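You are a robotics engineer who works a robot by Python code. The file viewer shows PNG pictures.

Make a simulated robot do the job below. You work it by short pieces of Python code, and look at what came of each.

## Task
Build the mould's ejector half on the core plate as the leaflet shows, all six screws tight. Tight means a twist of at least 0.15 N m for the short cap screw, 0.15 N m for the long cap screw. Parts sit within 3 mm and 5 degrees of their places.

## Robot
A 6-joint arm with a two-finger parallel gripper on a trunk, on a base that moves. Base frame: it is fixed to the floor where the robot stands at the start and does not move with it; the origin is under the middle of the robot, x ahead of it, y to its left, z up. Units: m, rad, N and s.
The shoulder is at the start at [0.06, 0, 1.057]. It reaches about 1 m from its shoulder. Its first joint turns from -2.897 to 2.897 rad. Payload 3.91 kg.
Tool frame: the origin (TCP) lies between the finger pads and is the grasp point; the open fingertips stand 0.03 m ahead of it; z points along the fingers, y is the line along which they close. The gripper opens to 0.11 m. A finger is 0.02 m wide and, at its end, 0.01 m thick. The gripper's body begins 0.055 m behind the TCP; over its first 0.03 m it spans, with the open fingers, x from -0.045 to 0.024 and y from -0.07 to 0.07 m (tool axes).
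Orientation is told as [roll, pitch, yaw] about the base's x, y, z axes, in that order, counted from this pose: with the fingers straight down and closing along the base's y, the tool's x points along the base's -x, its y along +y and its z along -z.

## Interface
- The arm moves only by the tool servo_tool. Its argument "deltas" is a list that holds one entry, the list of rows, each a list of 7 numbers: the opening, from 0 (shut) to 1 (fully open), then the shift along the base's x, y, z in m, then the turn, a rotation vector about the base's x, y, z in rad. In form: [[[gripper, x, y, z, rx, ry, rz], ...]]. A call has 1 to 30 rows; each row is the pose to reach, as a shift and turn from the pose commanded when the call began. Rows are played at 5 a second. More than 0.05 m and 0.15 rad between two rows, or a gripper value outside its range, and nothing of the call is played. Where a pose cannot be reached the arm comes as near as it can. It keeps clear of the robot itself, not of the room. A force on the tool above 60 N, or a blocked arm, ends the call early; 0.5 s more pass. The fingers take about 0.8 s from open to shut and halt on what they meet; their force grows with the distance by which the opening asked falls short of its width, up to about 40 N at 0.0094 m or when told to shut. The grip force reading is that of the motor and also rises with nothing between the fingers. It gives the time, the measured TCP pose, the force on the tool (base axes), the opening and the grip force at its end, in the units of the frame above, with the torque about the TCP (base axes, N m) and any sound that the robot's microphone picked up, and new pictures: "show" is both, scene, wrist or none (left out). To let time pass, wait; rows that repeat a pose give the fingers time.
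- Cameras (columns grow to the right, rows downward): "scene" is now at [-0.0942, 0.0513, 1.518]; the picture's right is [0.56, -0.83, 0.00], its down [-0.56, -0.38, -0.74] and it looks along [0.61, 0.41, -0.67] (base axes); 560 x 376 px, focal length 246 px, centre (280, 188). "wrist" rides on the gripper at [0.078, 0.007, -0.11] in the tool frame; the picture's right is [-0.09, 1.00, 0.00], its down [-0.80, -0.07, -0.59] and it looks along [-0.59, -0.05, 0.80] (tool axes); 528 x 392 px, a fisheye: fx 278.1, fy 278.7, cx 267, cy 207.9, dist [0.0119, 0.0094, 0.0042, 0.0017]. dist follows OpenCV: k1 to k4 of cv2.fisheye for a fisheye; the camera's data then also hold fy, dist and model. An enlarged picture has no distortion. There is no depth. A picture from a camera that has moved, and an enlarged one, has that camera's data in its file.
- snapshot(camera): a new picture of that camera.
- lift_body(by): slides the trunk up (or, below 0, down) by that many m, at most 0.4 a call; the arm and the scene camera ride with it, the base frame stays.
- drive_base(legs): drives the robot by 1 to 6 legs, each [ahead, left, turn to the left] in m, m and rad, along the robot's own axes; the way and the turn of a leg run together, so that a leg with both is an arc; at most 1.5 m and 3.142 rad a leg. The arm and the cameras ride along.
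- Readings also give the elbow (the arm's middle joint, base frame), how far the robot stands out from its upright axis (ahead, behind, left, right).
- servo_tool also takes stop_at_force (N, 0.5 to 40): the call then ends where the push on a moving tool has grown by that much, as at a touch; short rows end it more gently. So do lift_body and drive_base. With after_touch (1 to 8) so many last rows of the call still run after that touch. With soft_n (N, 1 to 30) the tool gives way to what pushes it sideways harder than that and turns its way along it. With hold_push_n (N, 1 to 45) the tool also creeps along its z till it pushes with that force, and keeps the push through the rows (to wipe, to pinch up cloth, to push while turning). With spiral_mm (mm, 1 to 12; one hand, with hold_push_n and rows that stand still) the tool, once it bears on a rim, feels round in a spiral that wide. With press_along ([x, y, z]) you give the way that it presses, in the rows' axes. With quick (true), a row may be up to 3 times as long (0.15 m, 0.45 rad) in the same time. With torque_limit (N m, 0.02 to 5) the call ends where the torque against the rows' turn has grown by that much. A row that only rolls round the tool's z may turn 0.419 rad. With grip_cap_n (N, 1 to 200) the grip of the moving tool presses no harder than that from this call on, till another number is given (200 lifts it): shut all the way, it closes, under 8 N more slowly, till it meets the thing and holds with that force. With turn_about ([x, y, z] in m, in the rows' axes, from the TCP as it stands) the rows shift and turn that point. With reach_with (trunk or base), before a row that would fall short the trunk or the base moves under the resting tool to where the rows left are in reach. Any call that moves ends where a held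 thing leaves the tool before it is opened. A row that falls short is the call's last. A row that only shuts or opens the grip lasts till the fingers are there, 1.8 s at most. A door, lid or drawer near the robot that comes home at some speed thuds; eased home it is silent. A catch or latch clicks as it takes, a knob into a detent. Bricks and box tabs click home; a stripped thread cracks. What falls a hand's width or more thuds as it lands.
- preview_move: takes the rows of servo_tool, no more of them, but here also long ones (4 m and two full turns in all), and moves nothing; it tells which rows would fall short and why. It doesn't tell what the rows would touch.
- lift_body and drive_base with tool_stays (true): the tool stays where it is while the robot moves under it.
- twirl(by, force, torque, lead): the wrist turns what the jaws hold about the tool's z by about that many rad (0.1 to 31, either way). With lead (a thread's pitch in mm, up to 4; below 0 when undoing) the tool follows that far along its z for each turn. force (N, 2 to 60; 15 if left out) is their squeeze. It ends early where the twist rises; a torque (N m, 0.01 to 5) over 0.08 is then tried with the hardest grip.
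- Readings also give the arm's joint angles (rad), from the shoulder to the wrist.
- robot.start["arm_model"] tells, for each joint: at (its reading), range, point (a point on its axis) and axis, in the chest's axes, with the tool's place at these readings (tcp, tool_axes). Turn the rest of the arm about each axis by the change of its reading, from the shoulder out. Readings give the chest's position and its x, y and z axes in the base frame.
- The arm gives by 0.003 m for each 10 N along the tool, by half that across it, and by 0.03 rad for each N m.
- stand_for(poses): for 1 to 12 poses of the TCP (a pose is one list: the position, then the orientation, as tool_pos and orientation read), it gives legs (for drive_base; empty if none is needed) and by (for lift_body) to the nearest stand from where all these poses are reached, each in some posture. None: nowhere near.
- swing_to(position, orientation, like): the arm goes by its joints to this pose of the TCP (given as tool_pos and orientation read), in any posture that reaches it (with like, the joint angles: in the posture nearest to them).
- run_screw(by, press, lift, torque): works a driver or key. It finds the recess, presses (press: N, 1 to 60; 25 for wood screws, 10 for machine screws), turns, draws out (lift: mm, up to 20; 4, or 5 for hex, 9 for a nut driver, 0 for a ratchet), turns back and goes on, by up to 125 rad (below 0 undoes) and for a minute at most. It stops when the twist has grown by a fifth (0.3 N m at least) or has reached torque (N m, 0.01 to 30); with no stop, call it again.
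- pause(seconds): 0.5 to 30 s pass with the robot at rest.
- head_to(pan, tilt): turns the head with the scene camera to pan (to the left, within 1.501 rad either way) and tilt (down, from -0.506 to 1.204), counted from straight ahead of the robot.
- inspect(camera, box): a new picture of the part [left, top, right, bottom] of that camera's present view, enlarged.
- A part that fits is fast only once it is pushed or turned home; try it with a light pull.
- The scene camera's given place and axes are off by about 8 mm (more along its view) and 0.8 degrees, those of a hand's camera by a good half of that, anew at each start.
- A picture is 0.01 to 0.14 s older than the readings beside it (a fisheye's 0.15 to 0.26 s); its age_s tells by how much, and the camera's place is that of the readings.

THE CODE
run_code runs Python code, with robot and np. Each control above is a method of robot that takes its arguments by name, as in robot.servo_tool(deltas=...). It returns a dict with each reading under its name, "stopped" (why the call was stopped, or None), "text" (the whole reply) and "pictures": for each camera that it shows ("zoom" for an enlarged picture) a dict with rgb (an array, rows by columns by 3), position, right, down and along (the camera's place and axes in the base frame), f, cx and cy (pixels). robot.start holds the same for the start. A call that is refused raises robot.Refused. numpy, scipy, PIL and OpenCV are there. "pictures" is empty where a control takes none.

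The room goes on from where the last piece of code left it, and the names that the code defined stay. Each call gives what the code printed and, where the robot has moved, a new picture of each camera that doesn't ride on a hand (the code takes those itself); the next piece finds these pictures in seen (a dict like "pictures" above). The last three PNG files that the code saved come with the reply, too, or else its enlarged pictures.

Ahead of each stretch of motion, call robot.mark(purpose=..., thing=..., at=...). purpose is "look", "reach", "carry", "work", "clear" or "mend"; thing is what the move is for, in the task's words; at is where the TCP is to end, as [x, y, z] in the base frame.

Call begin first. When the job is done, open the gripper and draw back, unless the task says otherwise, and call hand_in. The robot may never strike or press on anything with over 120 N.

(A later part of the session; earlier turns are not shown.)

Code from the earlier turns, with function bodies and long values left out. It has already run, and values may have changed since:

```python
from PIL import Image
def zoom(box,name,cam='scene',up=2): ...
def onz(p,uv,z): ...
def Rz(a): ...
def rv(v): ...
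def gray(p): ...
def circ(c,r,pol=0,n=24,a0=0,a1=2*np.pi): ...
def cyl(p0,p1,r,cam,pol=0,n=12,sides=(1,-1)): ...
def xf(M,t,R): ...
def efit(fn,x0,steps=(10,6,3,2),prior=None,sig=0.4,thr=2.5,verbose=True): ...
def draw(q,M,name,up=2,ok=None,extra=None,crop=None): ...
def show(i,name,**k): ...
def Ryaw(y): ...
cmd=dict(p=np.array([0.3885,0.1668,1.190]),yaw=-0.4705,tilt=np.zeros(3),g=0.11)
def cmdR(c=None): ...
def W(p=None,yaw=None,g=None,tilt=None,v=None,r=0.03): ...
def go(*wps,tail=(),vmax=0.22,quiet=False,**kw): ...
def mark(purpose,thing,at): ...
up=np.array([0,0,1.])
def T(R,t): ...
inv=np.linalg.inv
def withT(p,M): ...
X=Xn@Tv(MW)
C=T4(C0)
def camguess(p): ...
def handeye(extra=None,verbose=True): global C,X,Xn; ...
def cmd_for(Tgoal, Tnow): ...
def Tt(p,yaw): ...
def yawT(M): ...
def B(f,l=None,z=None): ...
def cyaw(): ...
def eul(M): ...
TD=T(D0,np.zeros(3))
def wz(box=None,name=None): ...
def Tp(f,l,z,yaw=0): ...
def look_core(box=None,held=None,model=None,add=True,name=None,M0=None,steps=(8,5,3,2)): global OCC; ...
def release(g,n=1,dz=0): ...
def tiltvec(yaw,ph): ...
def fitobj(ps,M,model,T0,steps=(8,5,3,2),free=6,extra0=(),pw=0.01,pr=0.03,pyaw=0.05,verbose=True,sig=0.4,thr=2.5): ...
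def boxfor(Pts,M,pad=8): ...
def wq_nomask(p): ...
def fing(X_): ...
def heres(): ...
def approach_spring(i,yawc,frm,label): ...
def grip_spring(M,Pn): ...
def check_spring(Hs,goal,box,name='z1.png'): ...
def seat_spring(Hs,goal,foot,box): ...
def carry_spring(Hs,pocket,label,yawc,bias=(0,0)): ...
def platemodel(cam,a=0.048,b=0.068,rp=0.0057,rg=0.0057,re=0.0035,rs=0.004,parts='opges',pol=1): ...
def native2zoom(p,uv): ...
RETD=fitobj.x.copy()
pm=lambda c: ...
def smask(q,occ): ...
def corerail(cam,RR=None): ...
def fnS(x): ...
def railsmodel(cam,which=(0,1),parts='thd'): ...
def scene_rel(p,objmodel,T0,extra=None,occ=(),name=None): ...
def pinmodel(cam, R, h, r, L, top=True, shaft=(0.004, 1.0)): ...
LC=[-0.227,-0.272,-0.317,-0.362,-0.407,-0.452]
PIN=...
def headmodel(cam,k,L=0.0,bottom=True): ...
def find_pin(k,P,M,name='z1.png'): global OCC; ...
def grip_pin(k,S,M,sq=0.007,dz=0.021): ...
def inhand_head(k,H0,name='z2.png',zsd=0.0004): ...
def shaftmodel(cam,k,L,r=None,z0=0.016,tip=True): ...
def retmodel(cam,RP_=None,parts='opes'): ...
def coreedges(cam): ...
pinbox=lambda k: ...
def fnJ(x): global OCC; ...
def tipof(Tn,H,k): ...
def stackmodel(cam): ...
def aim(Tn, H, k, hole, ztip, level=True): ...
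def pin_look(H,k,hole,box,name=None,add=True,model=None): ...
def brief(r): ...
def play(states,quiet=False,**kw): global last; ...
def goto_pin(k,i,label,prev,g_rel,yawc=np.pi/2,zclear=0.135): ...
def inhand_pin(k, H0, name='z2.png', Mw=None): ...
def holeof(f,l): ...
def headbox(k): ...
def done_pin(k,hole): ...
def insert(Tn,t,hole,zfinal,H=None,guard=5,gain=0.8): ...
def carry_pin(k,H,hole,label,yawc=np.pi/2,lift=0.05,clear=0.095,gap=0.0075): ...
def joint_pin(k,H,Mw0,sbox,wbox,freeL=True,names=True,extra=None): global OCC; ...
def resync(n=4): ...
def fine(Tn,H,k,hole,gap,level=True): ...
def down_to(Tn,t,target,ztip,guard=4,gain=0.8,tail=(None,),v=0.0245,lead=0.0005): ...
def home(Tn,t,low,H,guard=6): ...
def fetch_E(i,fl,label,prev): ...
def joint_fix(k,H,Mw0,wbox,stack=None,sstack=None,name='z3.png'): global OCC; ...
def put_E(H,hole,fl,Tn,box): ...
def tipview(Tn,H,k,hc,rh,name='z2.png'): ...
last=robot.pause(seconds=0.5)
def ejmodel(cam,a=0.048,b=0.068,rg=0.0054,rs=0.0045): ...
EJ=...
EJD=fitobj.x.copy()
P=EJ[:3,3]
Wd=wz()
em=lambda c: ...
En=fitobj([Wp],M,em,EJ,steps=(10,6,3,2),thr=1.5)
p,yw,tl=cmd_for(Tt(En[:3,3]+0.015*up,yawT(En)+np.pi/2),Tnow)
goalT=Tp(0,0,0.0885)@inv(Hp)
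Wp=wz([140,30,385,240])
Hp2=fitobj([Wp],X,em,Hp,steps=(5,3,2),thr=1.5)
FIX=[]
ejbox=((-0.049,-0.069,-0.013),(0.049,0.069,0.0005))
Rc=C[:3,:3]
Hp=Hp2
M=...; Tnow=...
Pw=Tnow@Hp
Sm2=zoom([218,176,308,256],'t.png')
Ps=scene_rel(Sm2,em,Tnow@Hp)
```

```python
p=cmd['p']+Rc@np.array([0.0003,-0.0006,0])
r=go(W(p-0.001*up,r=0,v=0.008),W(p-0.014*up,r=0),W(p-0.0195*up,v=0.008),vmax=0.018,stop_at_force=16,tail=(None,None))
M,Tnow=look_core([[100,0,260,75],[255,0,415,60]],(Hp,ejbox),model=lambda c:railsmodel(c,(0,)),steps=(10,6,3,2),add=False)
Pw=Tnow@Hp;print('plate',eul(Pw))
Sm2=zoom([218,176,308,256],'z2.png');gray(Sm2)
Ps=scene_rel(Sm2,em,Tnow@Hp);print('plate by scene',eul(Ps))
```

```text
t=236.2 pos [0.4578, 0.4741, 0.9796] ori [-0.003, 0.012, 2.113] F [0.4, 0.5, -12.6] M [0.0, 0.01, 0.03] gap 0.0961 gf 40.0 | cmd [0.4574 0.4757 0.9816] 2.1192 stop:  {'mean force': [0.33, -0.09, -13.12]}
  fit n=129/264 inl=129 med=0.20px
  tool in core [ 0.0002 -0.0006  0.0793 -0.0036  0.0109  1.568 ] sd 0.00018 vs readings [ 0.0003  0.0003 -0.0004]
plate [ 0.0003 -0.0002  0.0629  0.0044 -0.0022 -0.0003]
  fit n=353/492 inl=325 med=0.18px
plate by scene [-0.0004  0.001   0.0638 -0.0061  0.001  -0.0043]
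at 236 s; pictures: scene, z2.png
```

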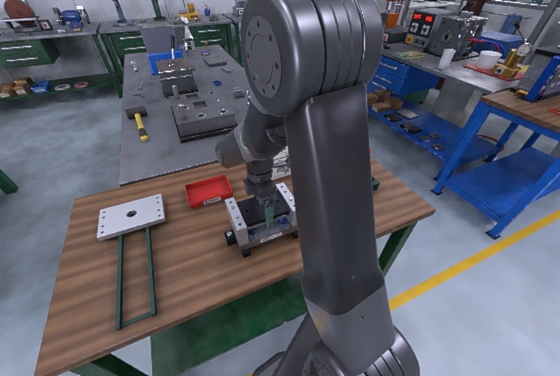

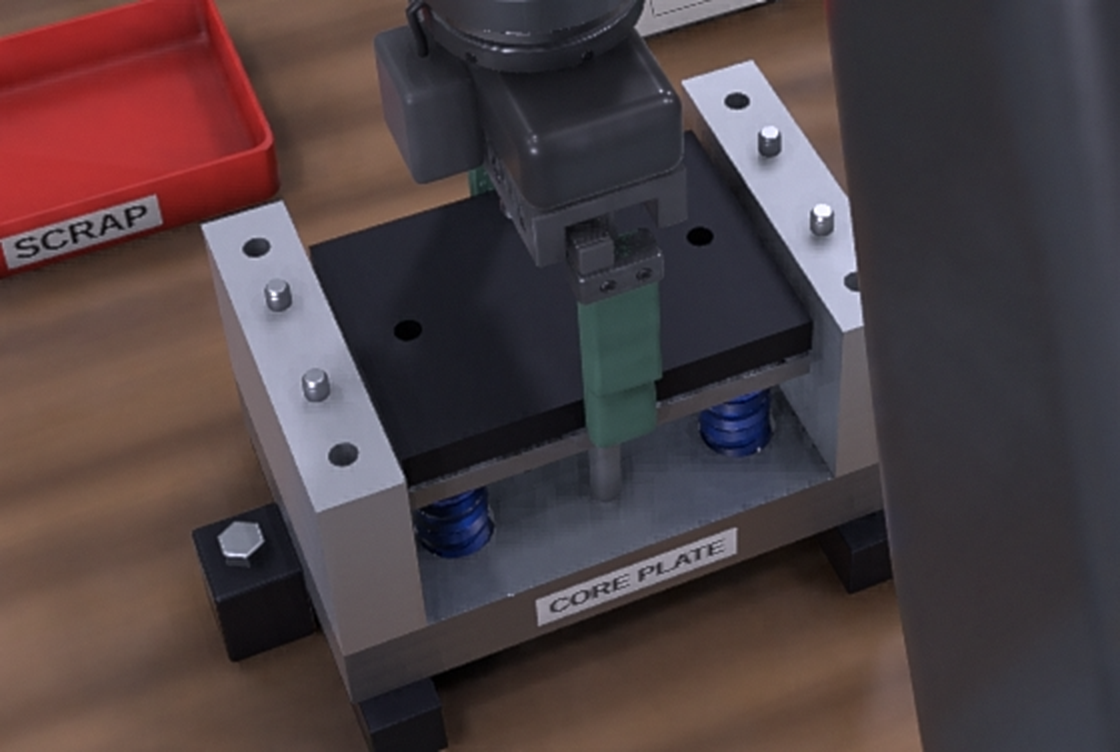

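```python
r=go(W(cmd['p']-0.0075*up),vmax=0.008,stop_at_force=16,tail=(None,None))
M,Tnow=look_core([[90,0,260,80],[255,0,420,60]],(Hp,ejbox),model=lambda c:railsmodel(c,(0,)),steps=(10,6,3,2),add=False)
Pw=Tnow@Hp;print('plate',eul(Pw))
Sm2=zoom([240,205,295,245],'z2.png')
```

```text
STOPPED stopped in row 6: the force on the tool changed by as much as was asked; the commanded pose now lies on the row's line, as far along as the tool got
t=238.0 pos [0.4565, 0.4744, 0.979] ori [0.005, 0.009, 2.113] F [0.8, 0.1, -9.7] M [-0.02, 0.04, 0.01] gap 0.0961 gf 40.1 | cmd [0.4574 0.4757 0.979 ] 2.1192 stop: stopped in row 6: the force on the tool changed by as much as was aske {}
  fit n=129/264 inl=127 med=0.20px
  tool in core [ 0.0002 -0.0005  0.0774  0.0048  0.0096  1.5675] sd 0.00019 vs readings [ 0.0006 -0.0009 -0.0012]
plate [ 0.0001 -0.0001  0.061   0.0057  0.0062 -0.0009]
at 238 s; pictures: scene, z2.png
```

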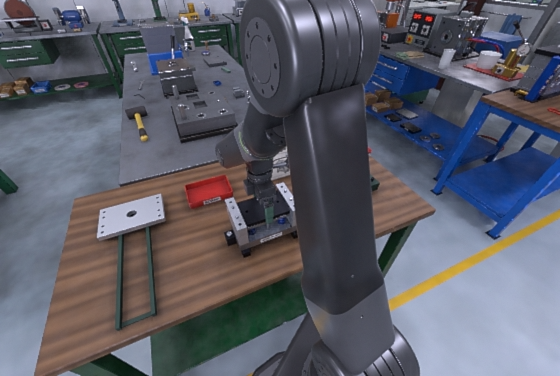

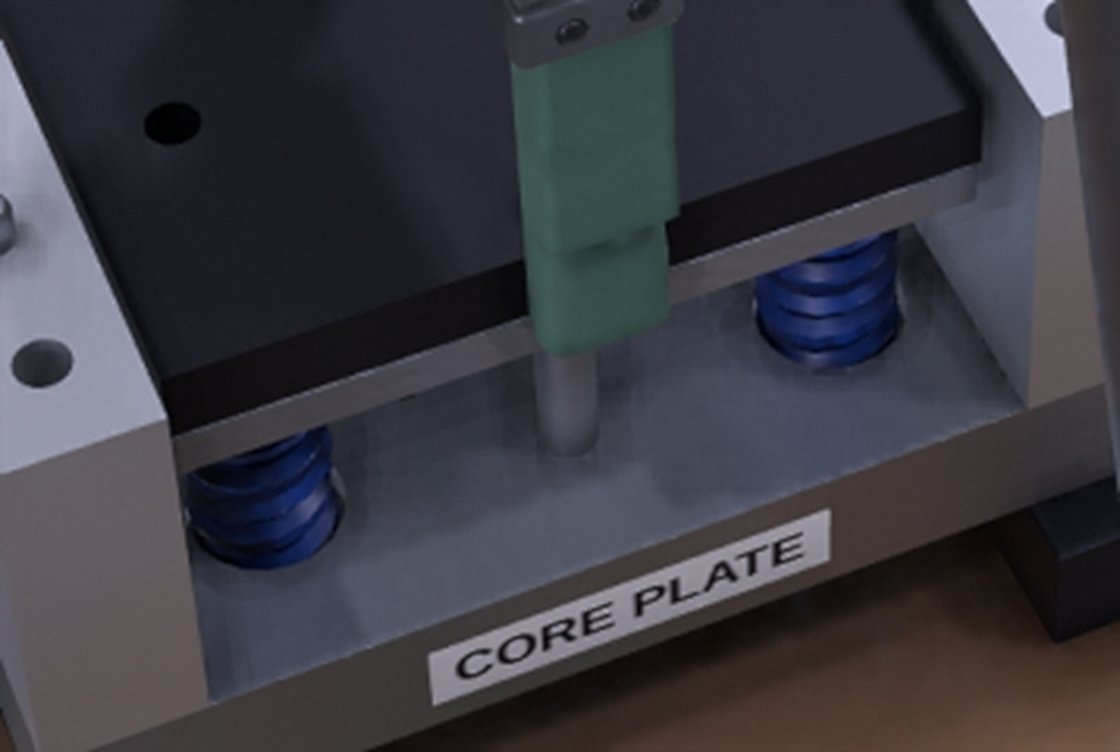

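```python
go(W(cmd['p']-0.0022*up),vmax=0.012)
ZE=0.0607;EP=Tp(0.0001,-0.0001,ZE)
mark('clear','ejector plate',B(0,0,0.135));release(0.11)
ph=np.radians(14);Rg=rv(tiltvec(cyaw(),ph))@Ryaw(cyaw())
def leanpose(Ptop,R):  # TCP for a head grip with a leaning hand
    return Ptop-0.004*up-0.0255*R[:,2]
P=np.array([0.020,LC[4],-0.001]);pg=leanpose(B(P),Rg);mark('reach','short cap screw (first)',pg)
go(W(B(0,0,0.138),tilt=np.zeros(3),r=0.022),W(B(-0.015,P[1]+0.03,0.125),cyaw(),0.029,tilt=tiltvec(cyaw(),ph),r=0.05),W(pg-0.027*Rg[:,2]),tail=(None,None))
Wd=wz(name='z2.png');M=camguess(Wd);S=find_pin('S',P,M)
Sall=zoom([218,176,308,256],'z3.png')
```

```text
t=238.4 pos [0.4567, 0.4746, 0.9789] ori [0.005, 0.009, 2.114] F [-1.2, -0.4, -4.4] M [-0.09, -0.04, -0.1] gap 0.0961 gf 40.3 | cmd [0.4574 0.4757 0.9768] 2.1192 stop:  {}
t=244.7 pos [0.6762, 0.1283, 0.9461] ori [0.01, -0.237, 0.531] F [0.7, -0.3, -0.2] M [-0.06, 0.02, -0.02] gap 0.0293 gf 0.1 | cmd [0.6747 0.1303 0.9467] 0.5444 stop:  {'mean force': [-0.03, 0.17, 0.32]}
  fit n=19/34 inl=14 med=0.51px
  pin [ 0.0218 -0.4077 -0.0009  0.0008  0.0018  0.    ] vs expected [ 0.0018 -0.0007  0.0001]
at 245 s; pictures: scene, z2.png, z1.png, z3.png
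```

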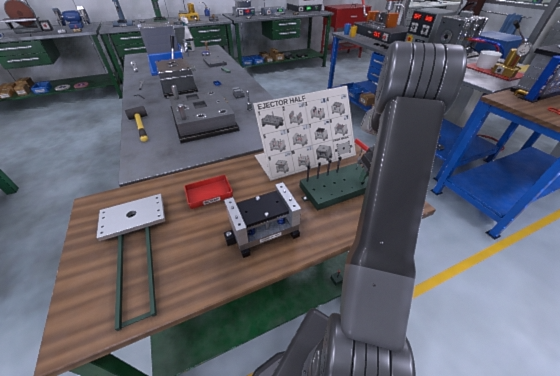

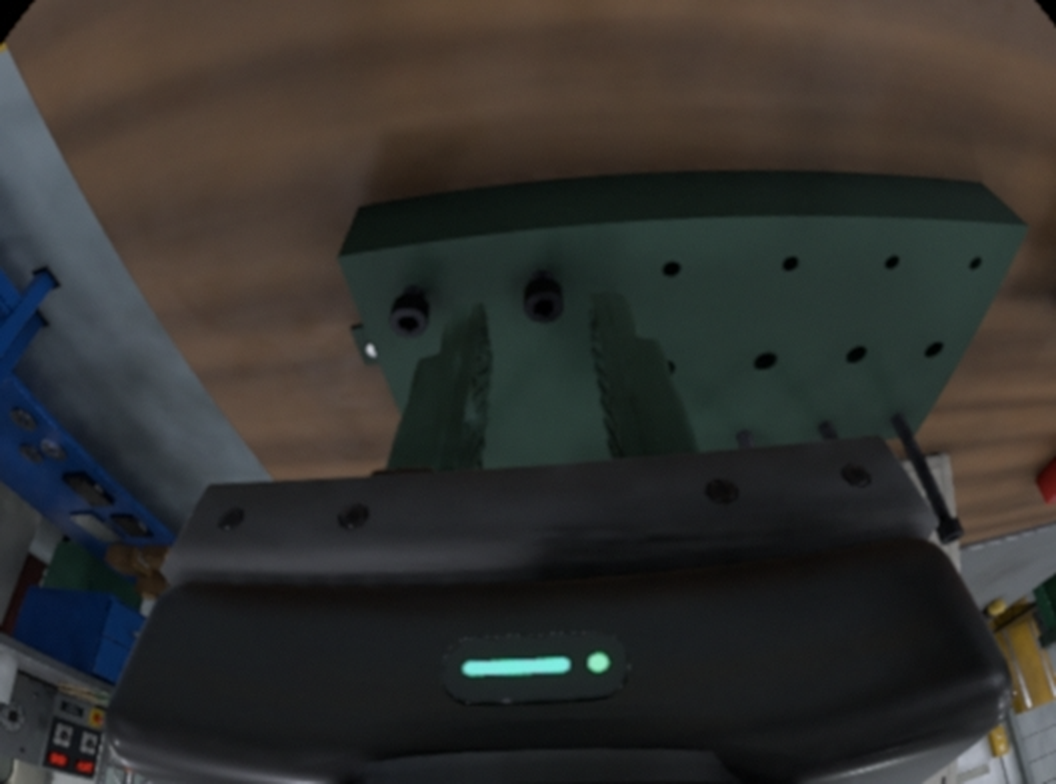

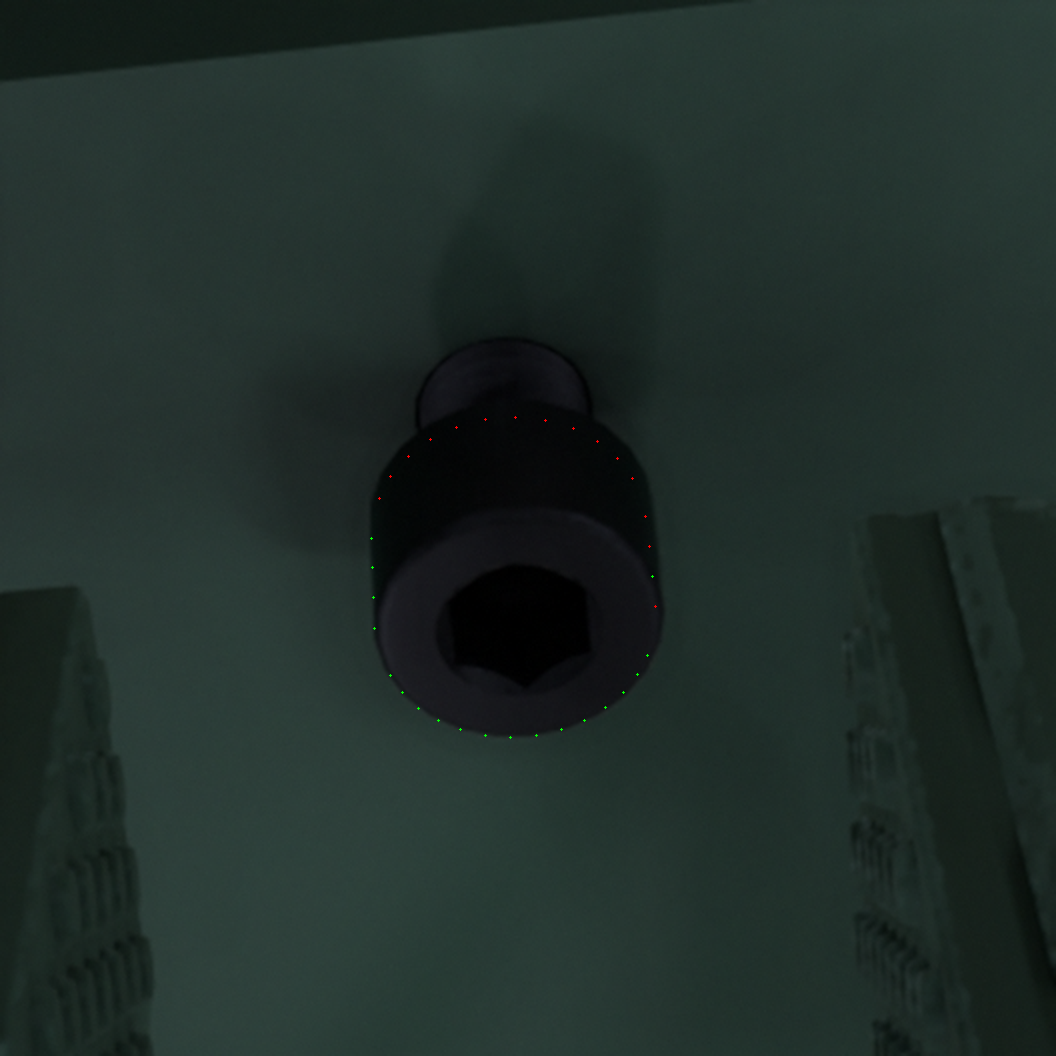

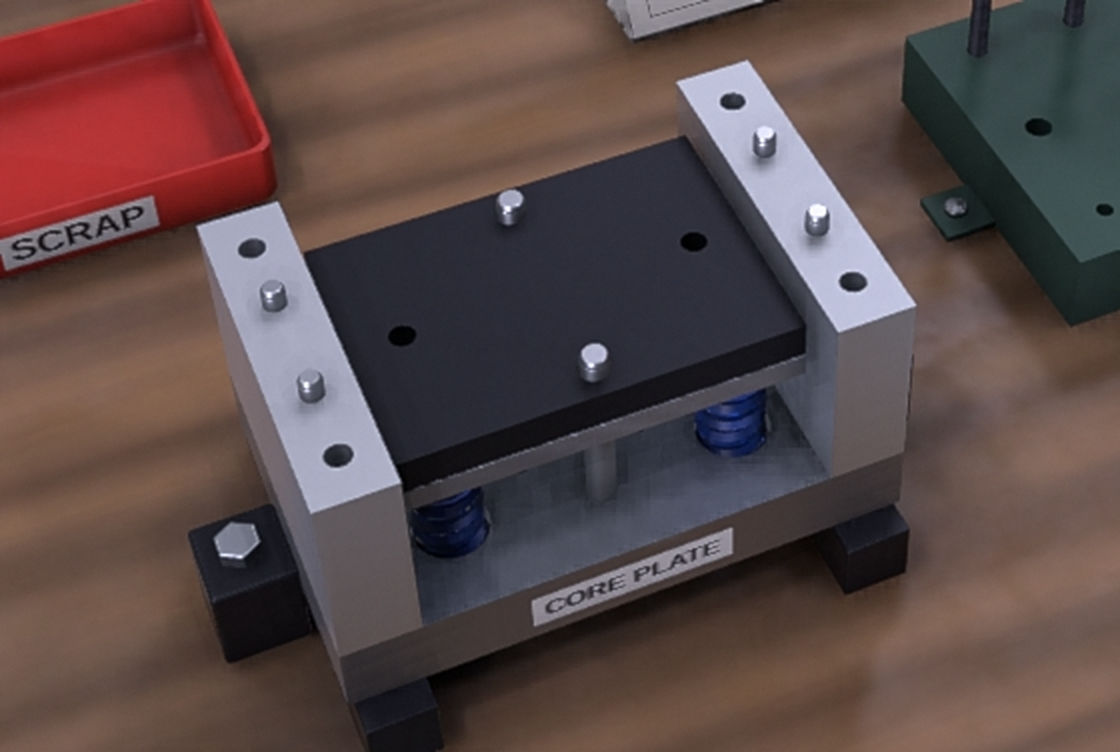

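```python
w0=wz(None,'z1.png')
s0=robot.snapshot(camera='scene')['pictures']['scene']
Image.fromarray(np.asarray(s0['rgb']).astype(np.uint8)).resize((1120,752),Image.LANCZOS).save('z2.png')
M=camguess(w0)
ws=wz(boxfor(np.array([[0.02,LC[4],0],[0.02,LC[5],-0.02],[0.04,LC[4]+0.02,0],[0.0,LC[5]-0.02,0]]),M,10),'z3.png')
print(eul(M@inv(X)@TD))
print(EJD, RETD)
```

```text
[ 0.0071 -0.4092  0.0456  0.009  -0.2365 -0.0122]
[0.0481 0.068  0.0051 0.0044] [0.048  0.0679 0.0054 0.0053 0.0034 0.0042]
at 245 s; pictures: z1.png, z2.png, z3.png
```

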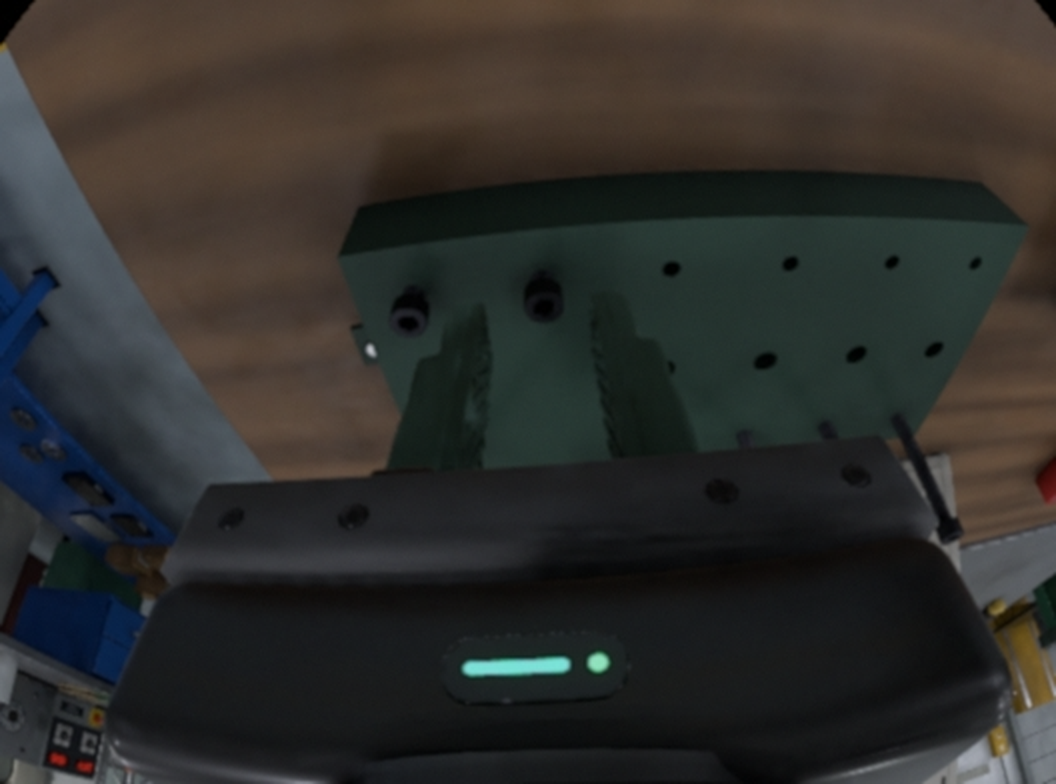

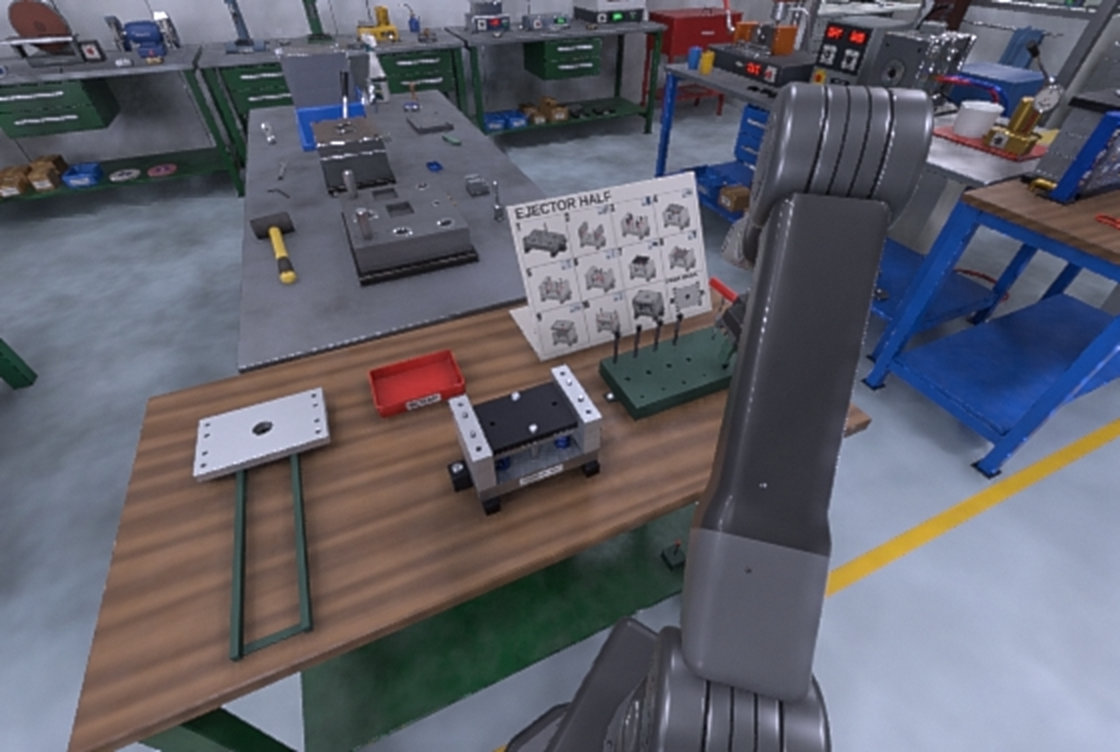

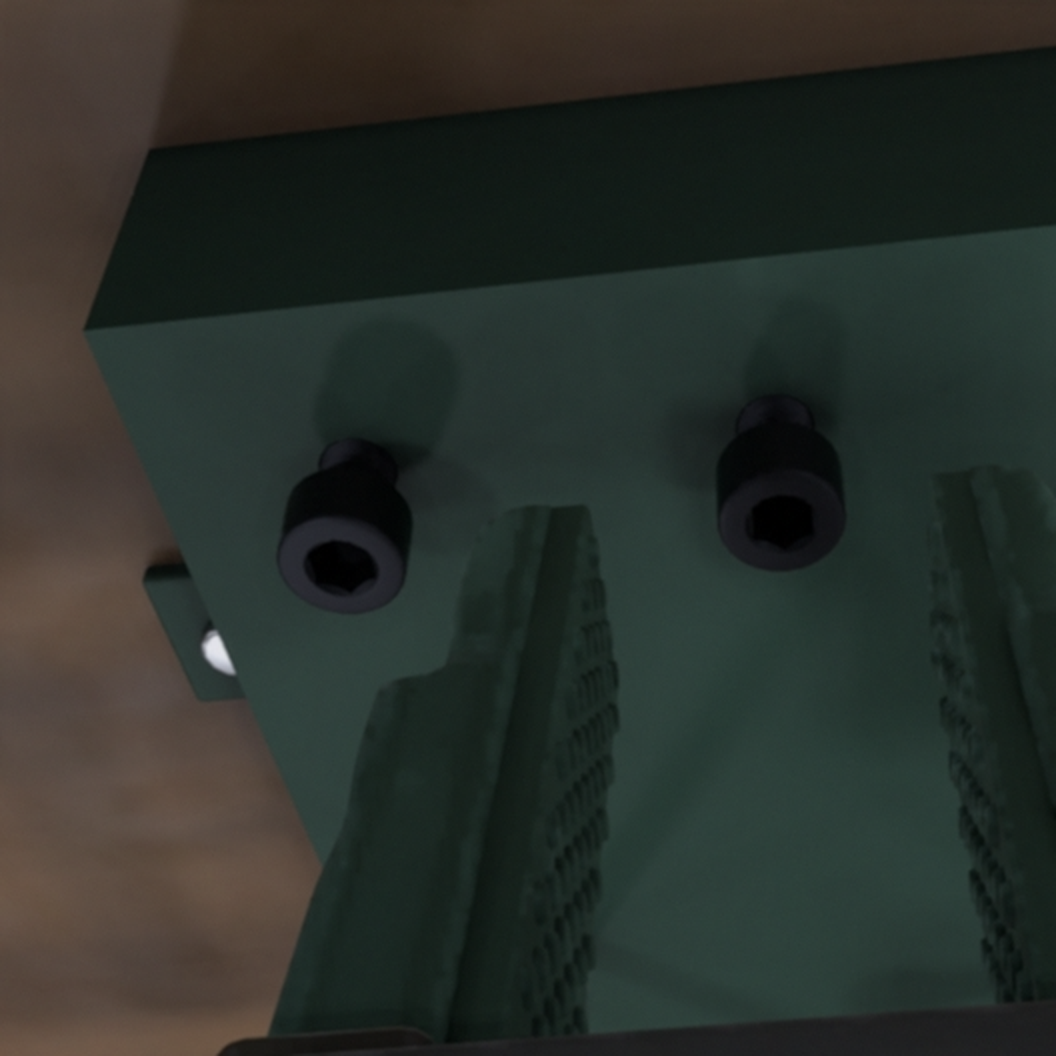

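```python
zoom([250,85,360,180],'z1.png',up=2)
zoom([300,95,360,165],'z2.png',up=2)
zoom([262,140,335,180],'z3.png',up=2)
```

```text
at 245 s; pictures: z1.png, z2.png, z3.png
```

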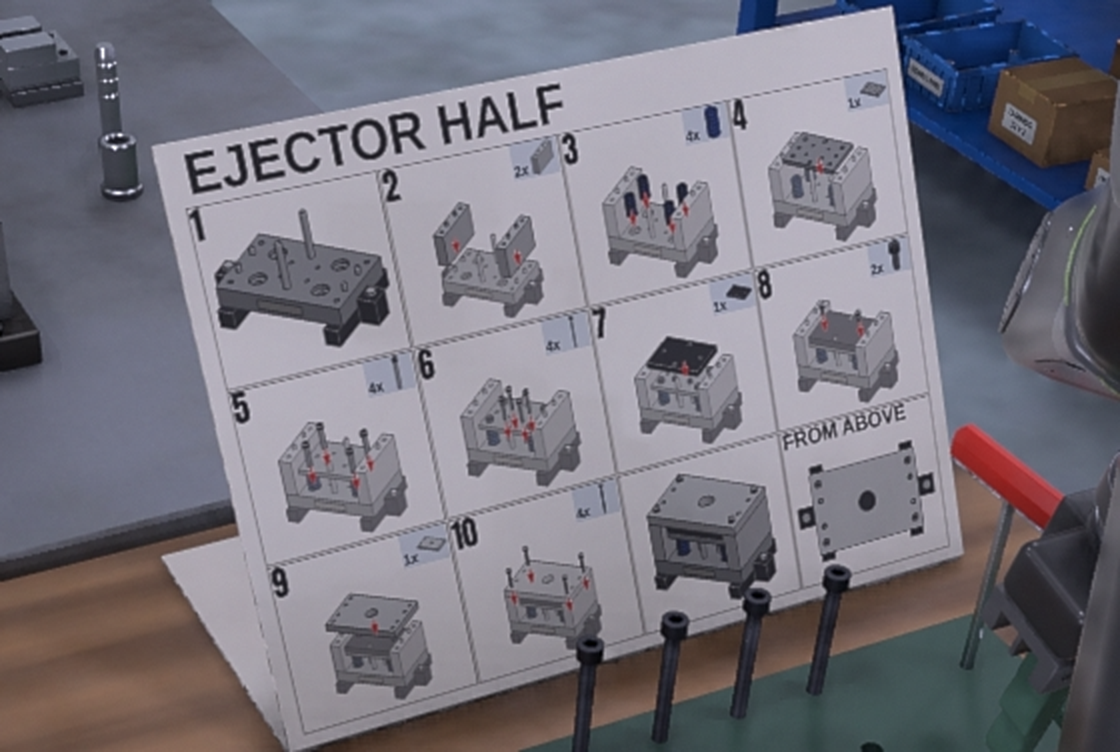

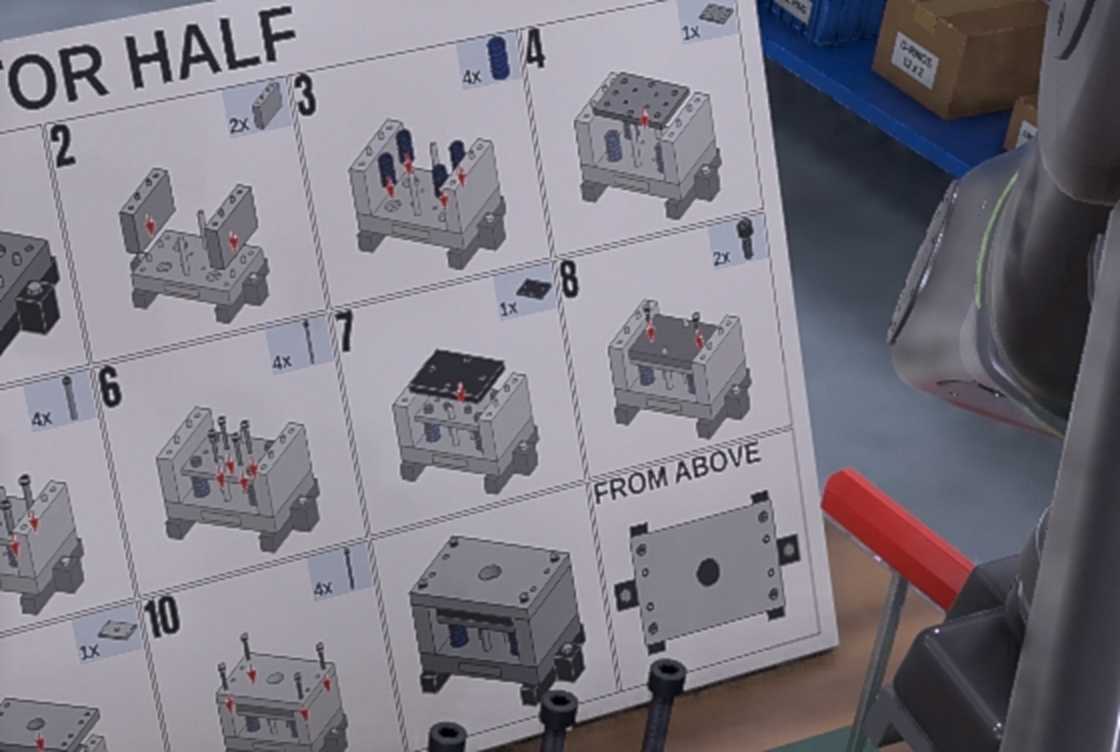

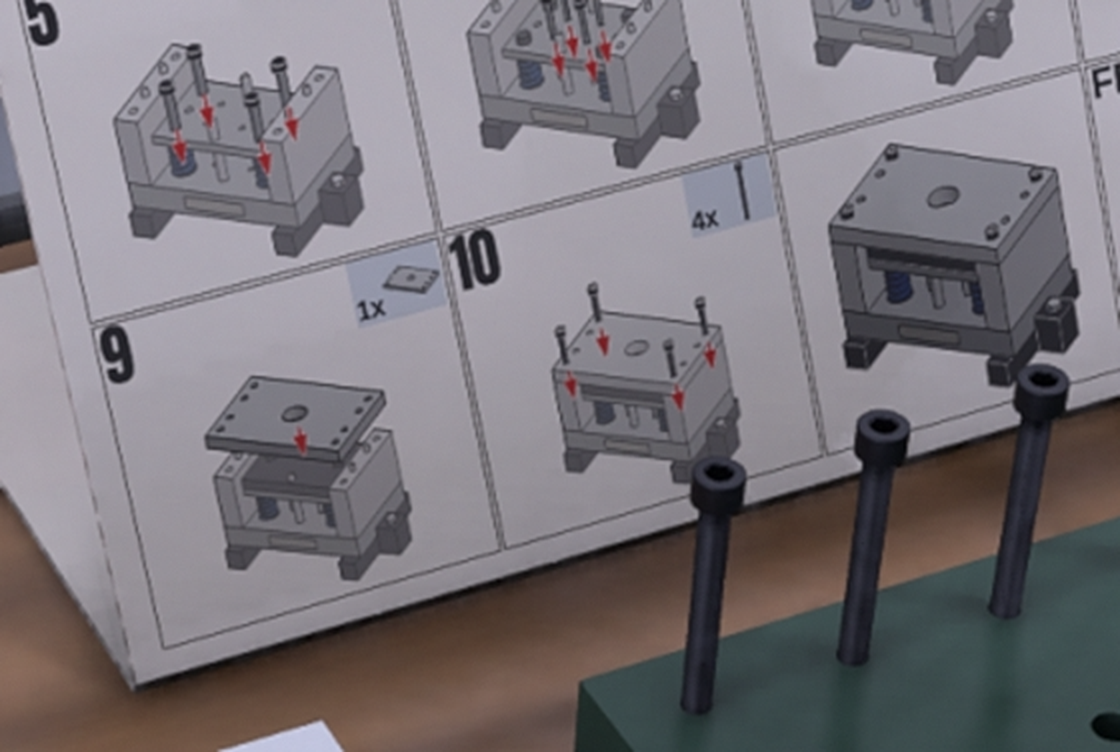

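```python
def capmodel(cam,R=0.0065,h=0.008,base=None,r=0.004):
    a=np.arctan2(cam[1],cam[0])
    o=[cyl((0,0,-0.001),(0,0,-h+0.0005),R,cam,0,5),circ((0,0,-0.0003),R-0.0001,0,16,a+np.pi-1.35,a+np.pi+1.35),circ((0,0,0),R-0.0003,0,14,a-1.2,a+1.2),circ((0,0,-h+0.0002),R-0.0001,0,6,a-1.35,a-0.7),circ((0,0,-h+0.0002),R-0.0001,0,6,a+0.7,a+1.35)]
    if base is not None:o.append(circ((0,0,base),r+0.0003,0,12,a-1.3,a+1.3))
    return np.vstack(o)
OCC=[]
P=np.array([0.0218,-0.4077,-0.001])
ws=wz(boxfor(xf(capmodel(M[:3,3]-P,base=-0.015),P,np.eye(3)),M,16))
S=fitobj([ws],M,lambda c,R,b:capmodel(c,R,base=b),T(np.eye(3),P),steps=(16,10,6,4),pw=np.array([0.004,0.004,0.0005]),pr=0.01,pyaw=1e-4,sig=1.0,thr=0.6,extra0=(0.0065,-0.015))
show(0,'z1.png');print(eul(S),fitobj.x)
```

```text
fit n=63/64 inl=43 med=0.42px
[ 0.0212 -0.4075 -0.001  -0.0033 -0.0231  0.    ] [ 0.0067 -0.0162]
at 245 s; pictures: z1.png
```

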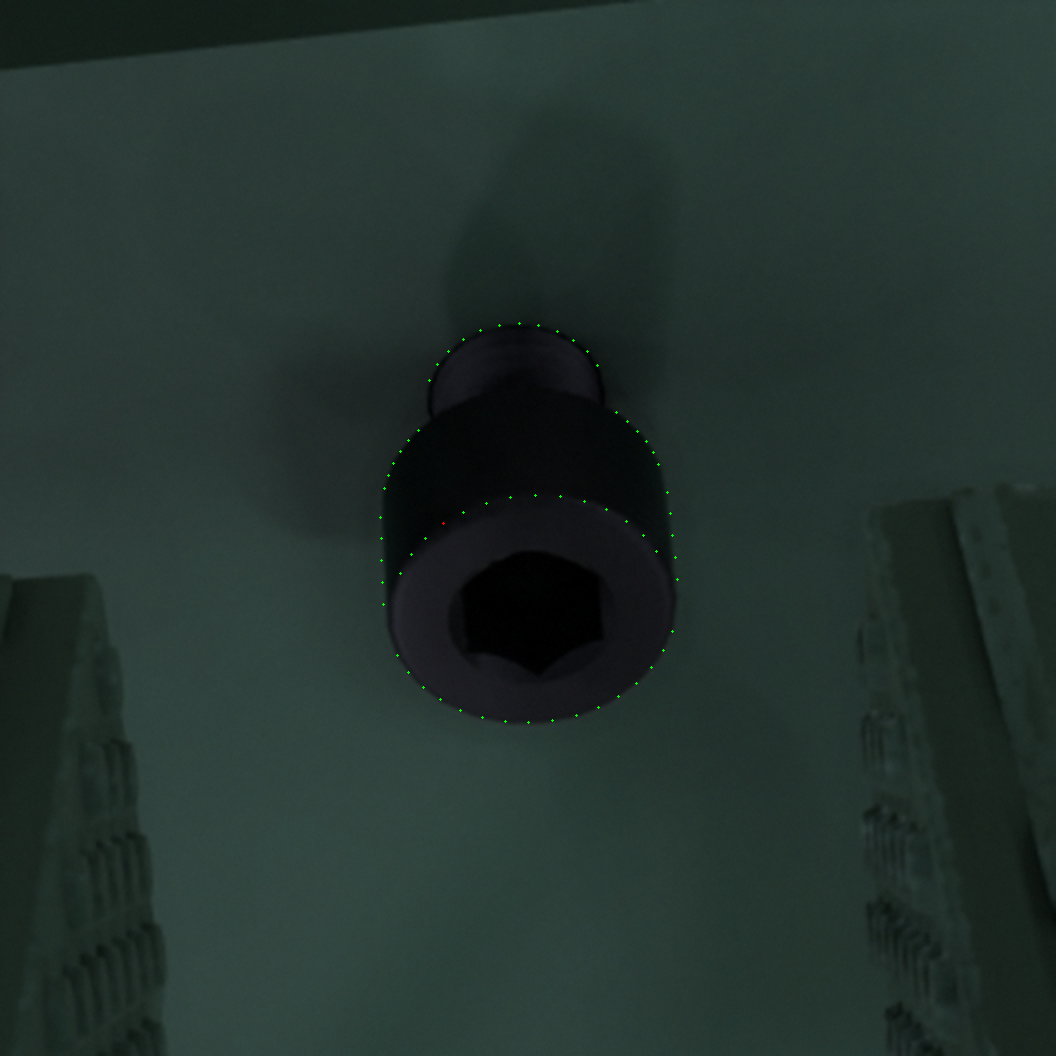

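```python
OCC=[]
P2=np.array([0.0212,LC[5],-0.001])
ws2=wz(boxfor(xf(capmodel(M[:3,3]-P2,base=-0.015),P2,np.eye(3)),M,16))
S2=fitobj([ws2],M,lambda c,R,b:capmodel(c,R,base=b),T(np.eye(3),P2),steps=(16,10,6,4),pw=np.array([0.004,0.004,0.0005]),pr=0.01,pyaw=1e-4,sig=1.0,thr=0.6,extra0=(0.0065,-0.015))
show(0,'z1.png');print(eul(S2),fitobj.x, S2[:3,3]-S[:3,3])
q=withT(w0,M)
for uv in [(336,134.3),(395.3,131.7),(446,131),(382.8,180.3),(428.3,177),(467,174.7)]:
    print(onz(q,uv,-0.016).round(4))
```

```text
fit n=64/64 inl=49 med=0.38px
[ 0.0212 -0.453  -0.0008  0.0033 -0.0039 -0.    ] [ 0.0067 -0.0161] [-0.     -0.0455  0.0002]
[ 0.0203 -0.3622 -0.016 ]
[ 0.0203 -0.3172 -0.016 ]
[ 0.0204 -0.272  -0.016 ]
[ 0.0702 -0.3172 -0.016 ]
[ 0.0703 -0.272  -0.016 ]
[ 0.0707 -0.2267 -0.016 ]
at 245 s; pictures: z1.png
```

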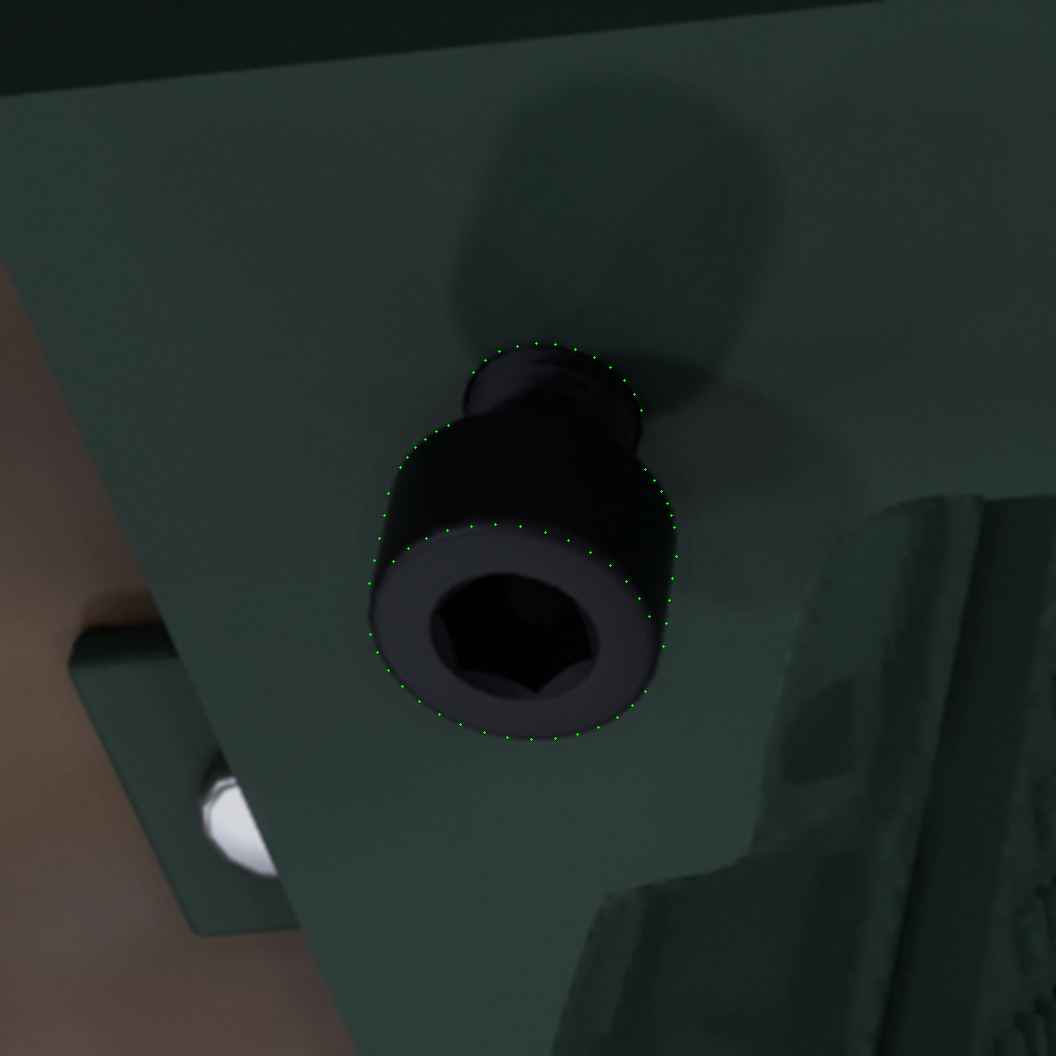

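```python
PIN['S'].update(R=0.0066,z=0.0002,f=0.0204,r=0.004,L=0.020);PIN['L'].update(R=0.0066,r=0.004)
S=Tp(0.0204,-0.4074,0.0002)
def grip_lean(S,M,Rg):
    Rc=C[:3,:3].T@Rg;p,yw,tl=cmd_for(T(Rc,leanpose(S[:3,3],Rc)),M@inv(X))
    go(W(p-0.013*Rg[:,2],yw,tilt=tl),W(p,g=0.022),tail=(0.006,0.006),vmax=0.08)
    assert abs(last['finger_gap']-0.013)<0.0016,last['finger_gap']
    Mg=camguess(wz());return X@inv(Mg)@T(np.eye(3),S[:3,3])
H0=grip_lean(S,M,Rg);print(H0)
wi=wq_nomask(wz(boxfor(xf(capmodel((inv(H0)@X)[:3,3],base=-0.016),H0[:3,3],H0[:3,:3]),X,16)))
draw(withT(wi,X),xf(capmodel((inv(H0)@X)[:3,3],0.0066,base=-0.016),H0[:3,3],H0[:3,:3]),'z1.png')
```

```text
t=246.3 pos [0.6819, 0.1333, 0.9216] ori [0.004, -0.248, 0.543] F [-0.2, -0.4, 0.5] M [-0.03, -0.05, 0.01] gap 0.0116 gf 23.0 | cmd [0.6799 0.1356 0.922 ] 0.5556 stop:  {'mean force': [-0.26, 0.37, 0.86]}
[[-0.9694  0.0008 -0.2455 -0.0004]
 [ 0.0001  1.      0.0029 -0.0002]
 [ 0.2455  0.0028 -0.9694  0.0215]
 [ 0.      0.      0.      1.    ]]
at 246 s; pictures: scene, z1.png
```

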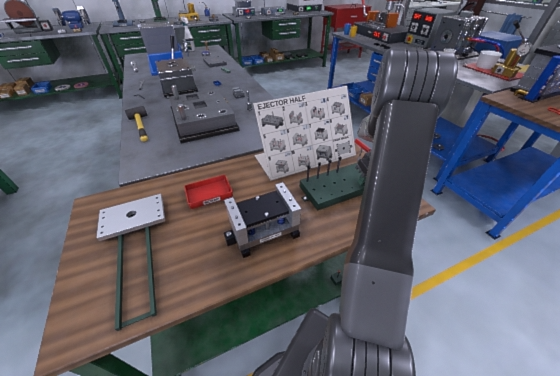

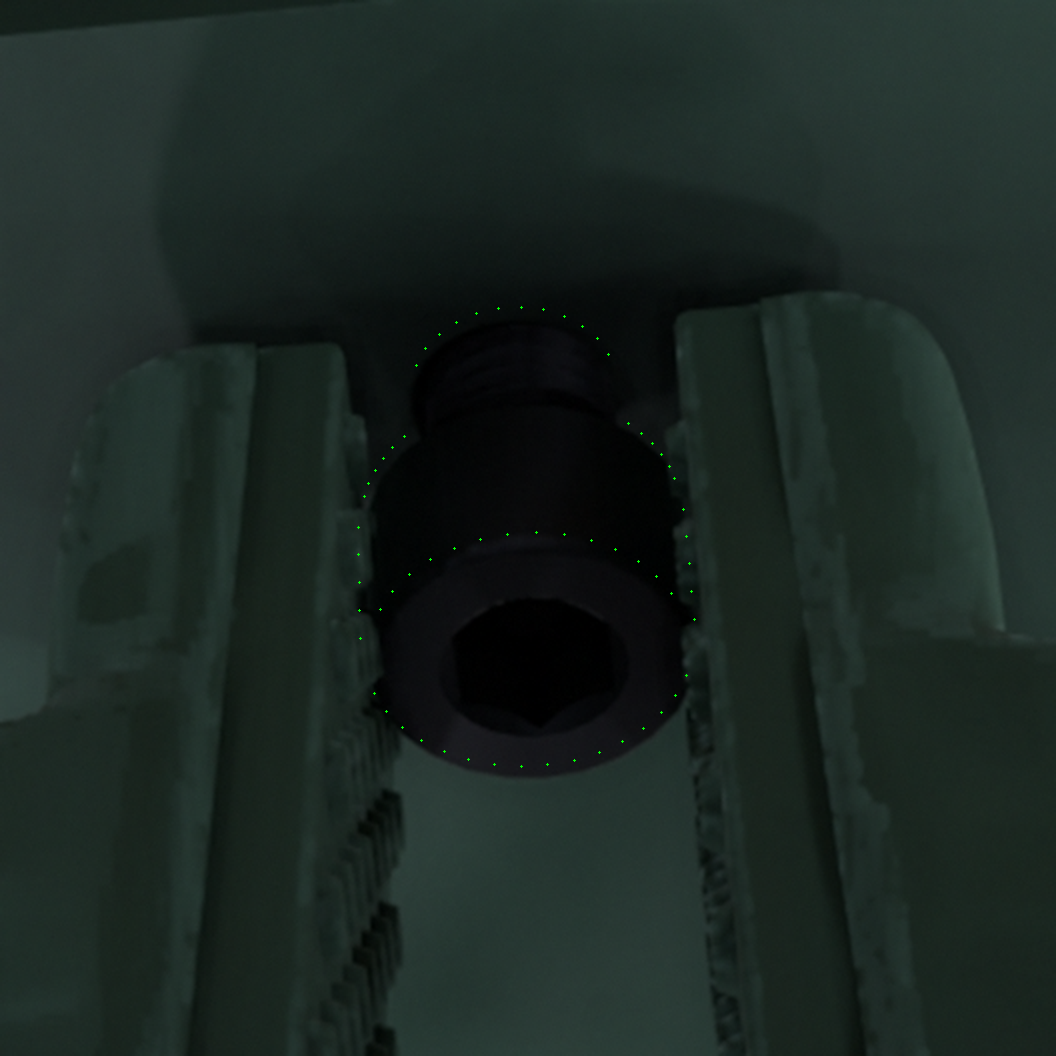

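```python
def capheld(cam,R=0.0066,h=0.008):
    a=np.arctan2(cam[1],cam[0])
    return np.vstack([circ((0,0,-0.0003),R-0.0001,0,14,a+np.pi-0.85,a+np.pi+0.85),circ((0,0,0),0.0037,0,10,a-1.2,a+1.2),circ((0,0,-h+0.0002),R-0.0001,0,5,a-1.1,a-0.7),circ((0,0,-h+0.0002),R-0.0001,0,5,a+0.7,a+1.1)])
def head_in_hand(H0,name='z1.png'):
    wi=wq_nomask(wz(boxfor(xf(capmodel((inv(H0)@X)[:3,3],base=-0.016),H0[:3,3],H0[:3,:3]),X,16)))
    H=fitobj([wi],X,capheld,H0,free=4,steps=(16,10,6,4),pw=np.array([0.002,0.002,0.0004]),pyaw=1e-4,sig=1.0,thr=0.6)
    if name:show(0,name)
    print('  head in tool',H[:3,3],'from',H0[:3,3]);return H
H=head_in_hand(H0)
def carry_lean(k,H,hole,label,yawc,Lmax,gap=0.007,lift=0.03,clear=0.098):
    Rc=C[:3,:3];dy=cyaw()+yawc-cmd['yaw'];R=Rz(dy)@cmdR();yw=cmd['yaw']+dy;tl=Rz(dy)@cmd['tilt']
    off=R@(H@[0,0,-0.008-Lmax,1])[:3]      # TCP -> tip
    c0=cmd['p'].copy();pe=B(hole[0],hole[1],hole[2]+gap)-off;zc=B(0,0,clear)[2]-off[2]
    mark('carry',label,pe-0.016*up)
    go(W(c0+lift*up,v=0.08,r=0.01),W(np.r_[c0[:2],zc],r=0.045),W(np.r_[pe[:2],zc],yw,tilt=tl,r=0.02),W(pe+0.004*up,r=0),W(pe,v=0.015),tail=(None,))
HS=[np.array([0.0001,0.0499,ZE]),np.array([0.0001,-0.0501,ZE])]
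carry_lean('S',H,HS[0],'short cap screw',np.pi/2,0.024,gap=0.006)
w1=wz(None,'z2.png');zoom([232,186,272,226],'z3.png')
```

```text
fit n=34/34 inl=24 med=0.41px
  head in tool [-0.0008 -0.      0.0213] from [-0.0004 -0.0002  0.0215]
t=250.7 pos [0.4359, 0.512, 1.0205] ori [0.003, -0.25, 2.109] F [0.0, 0.7, -0.5] M [-0.01, 0.02, 0.0] gap 0.0116 gf 23.7 | cmd [0.4346 0.5118 1.0199] 2.1152 stop:  {}
at 251 s; pictures: scene, z1.png, z2.png, z3.png
```

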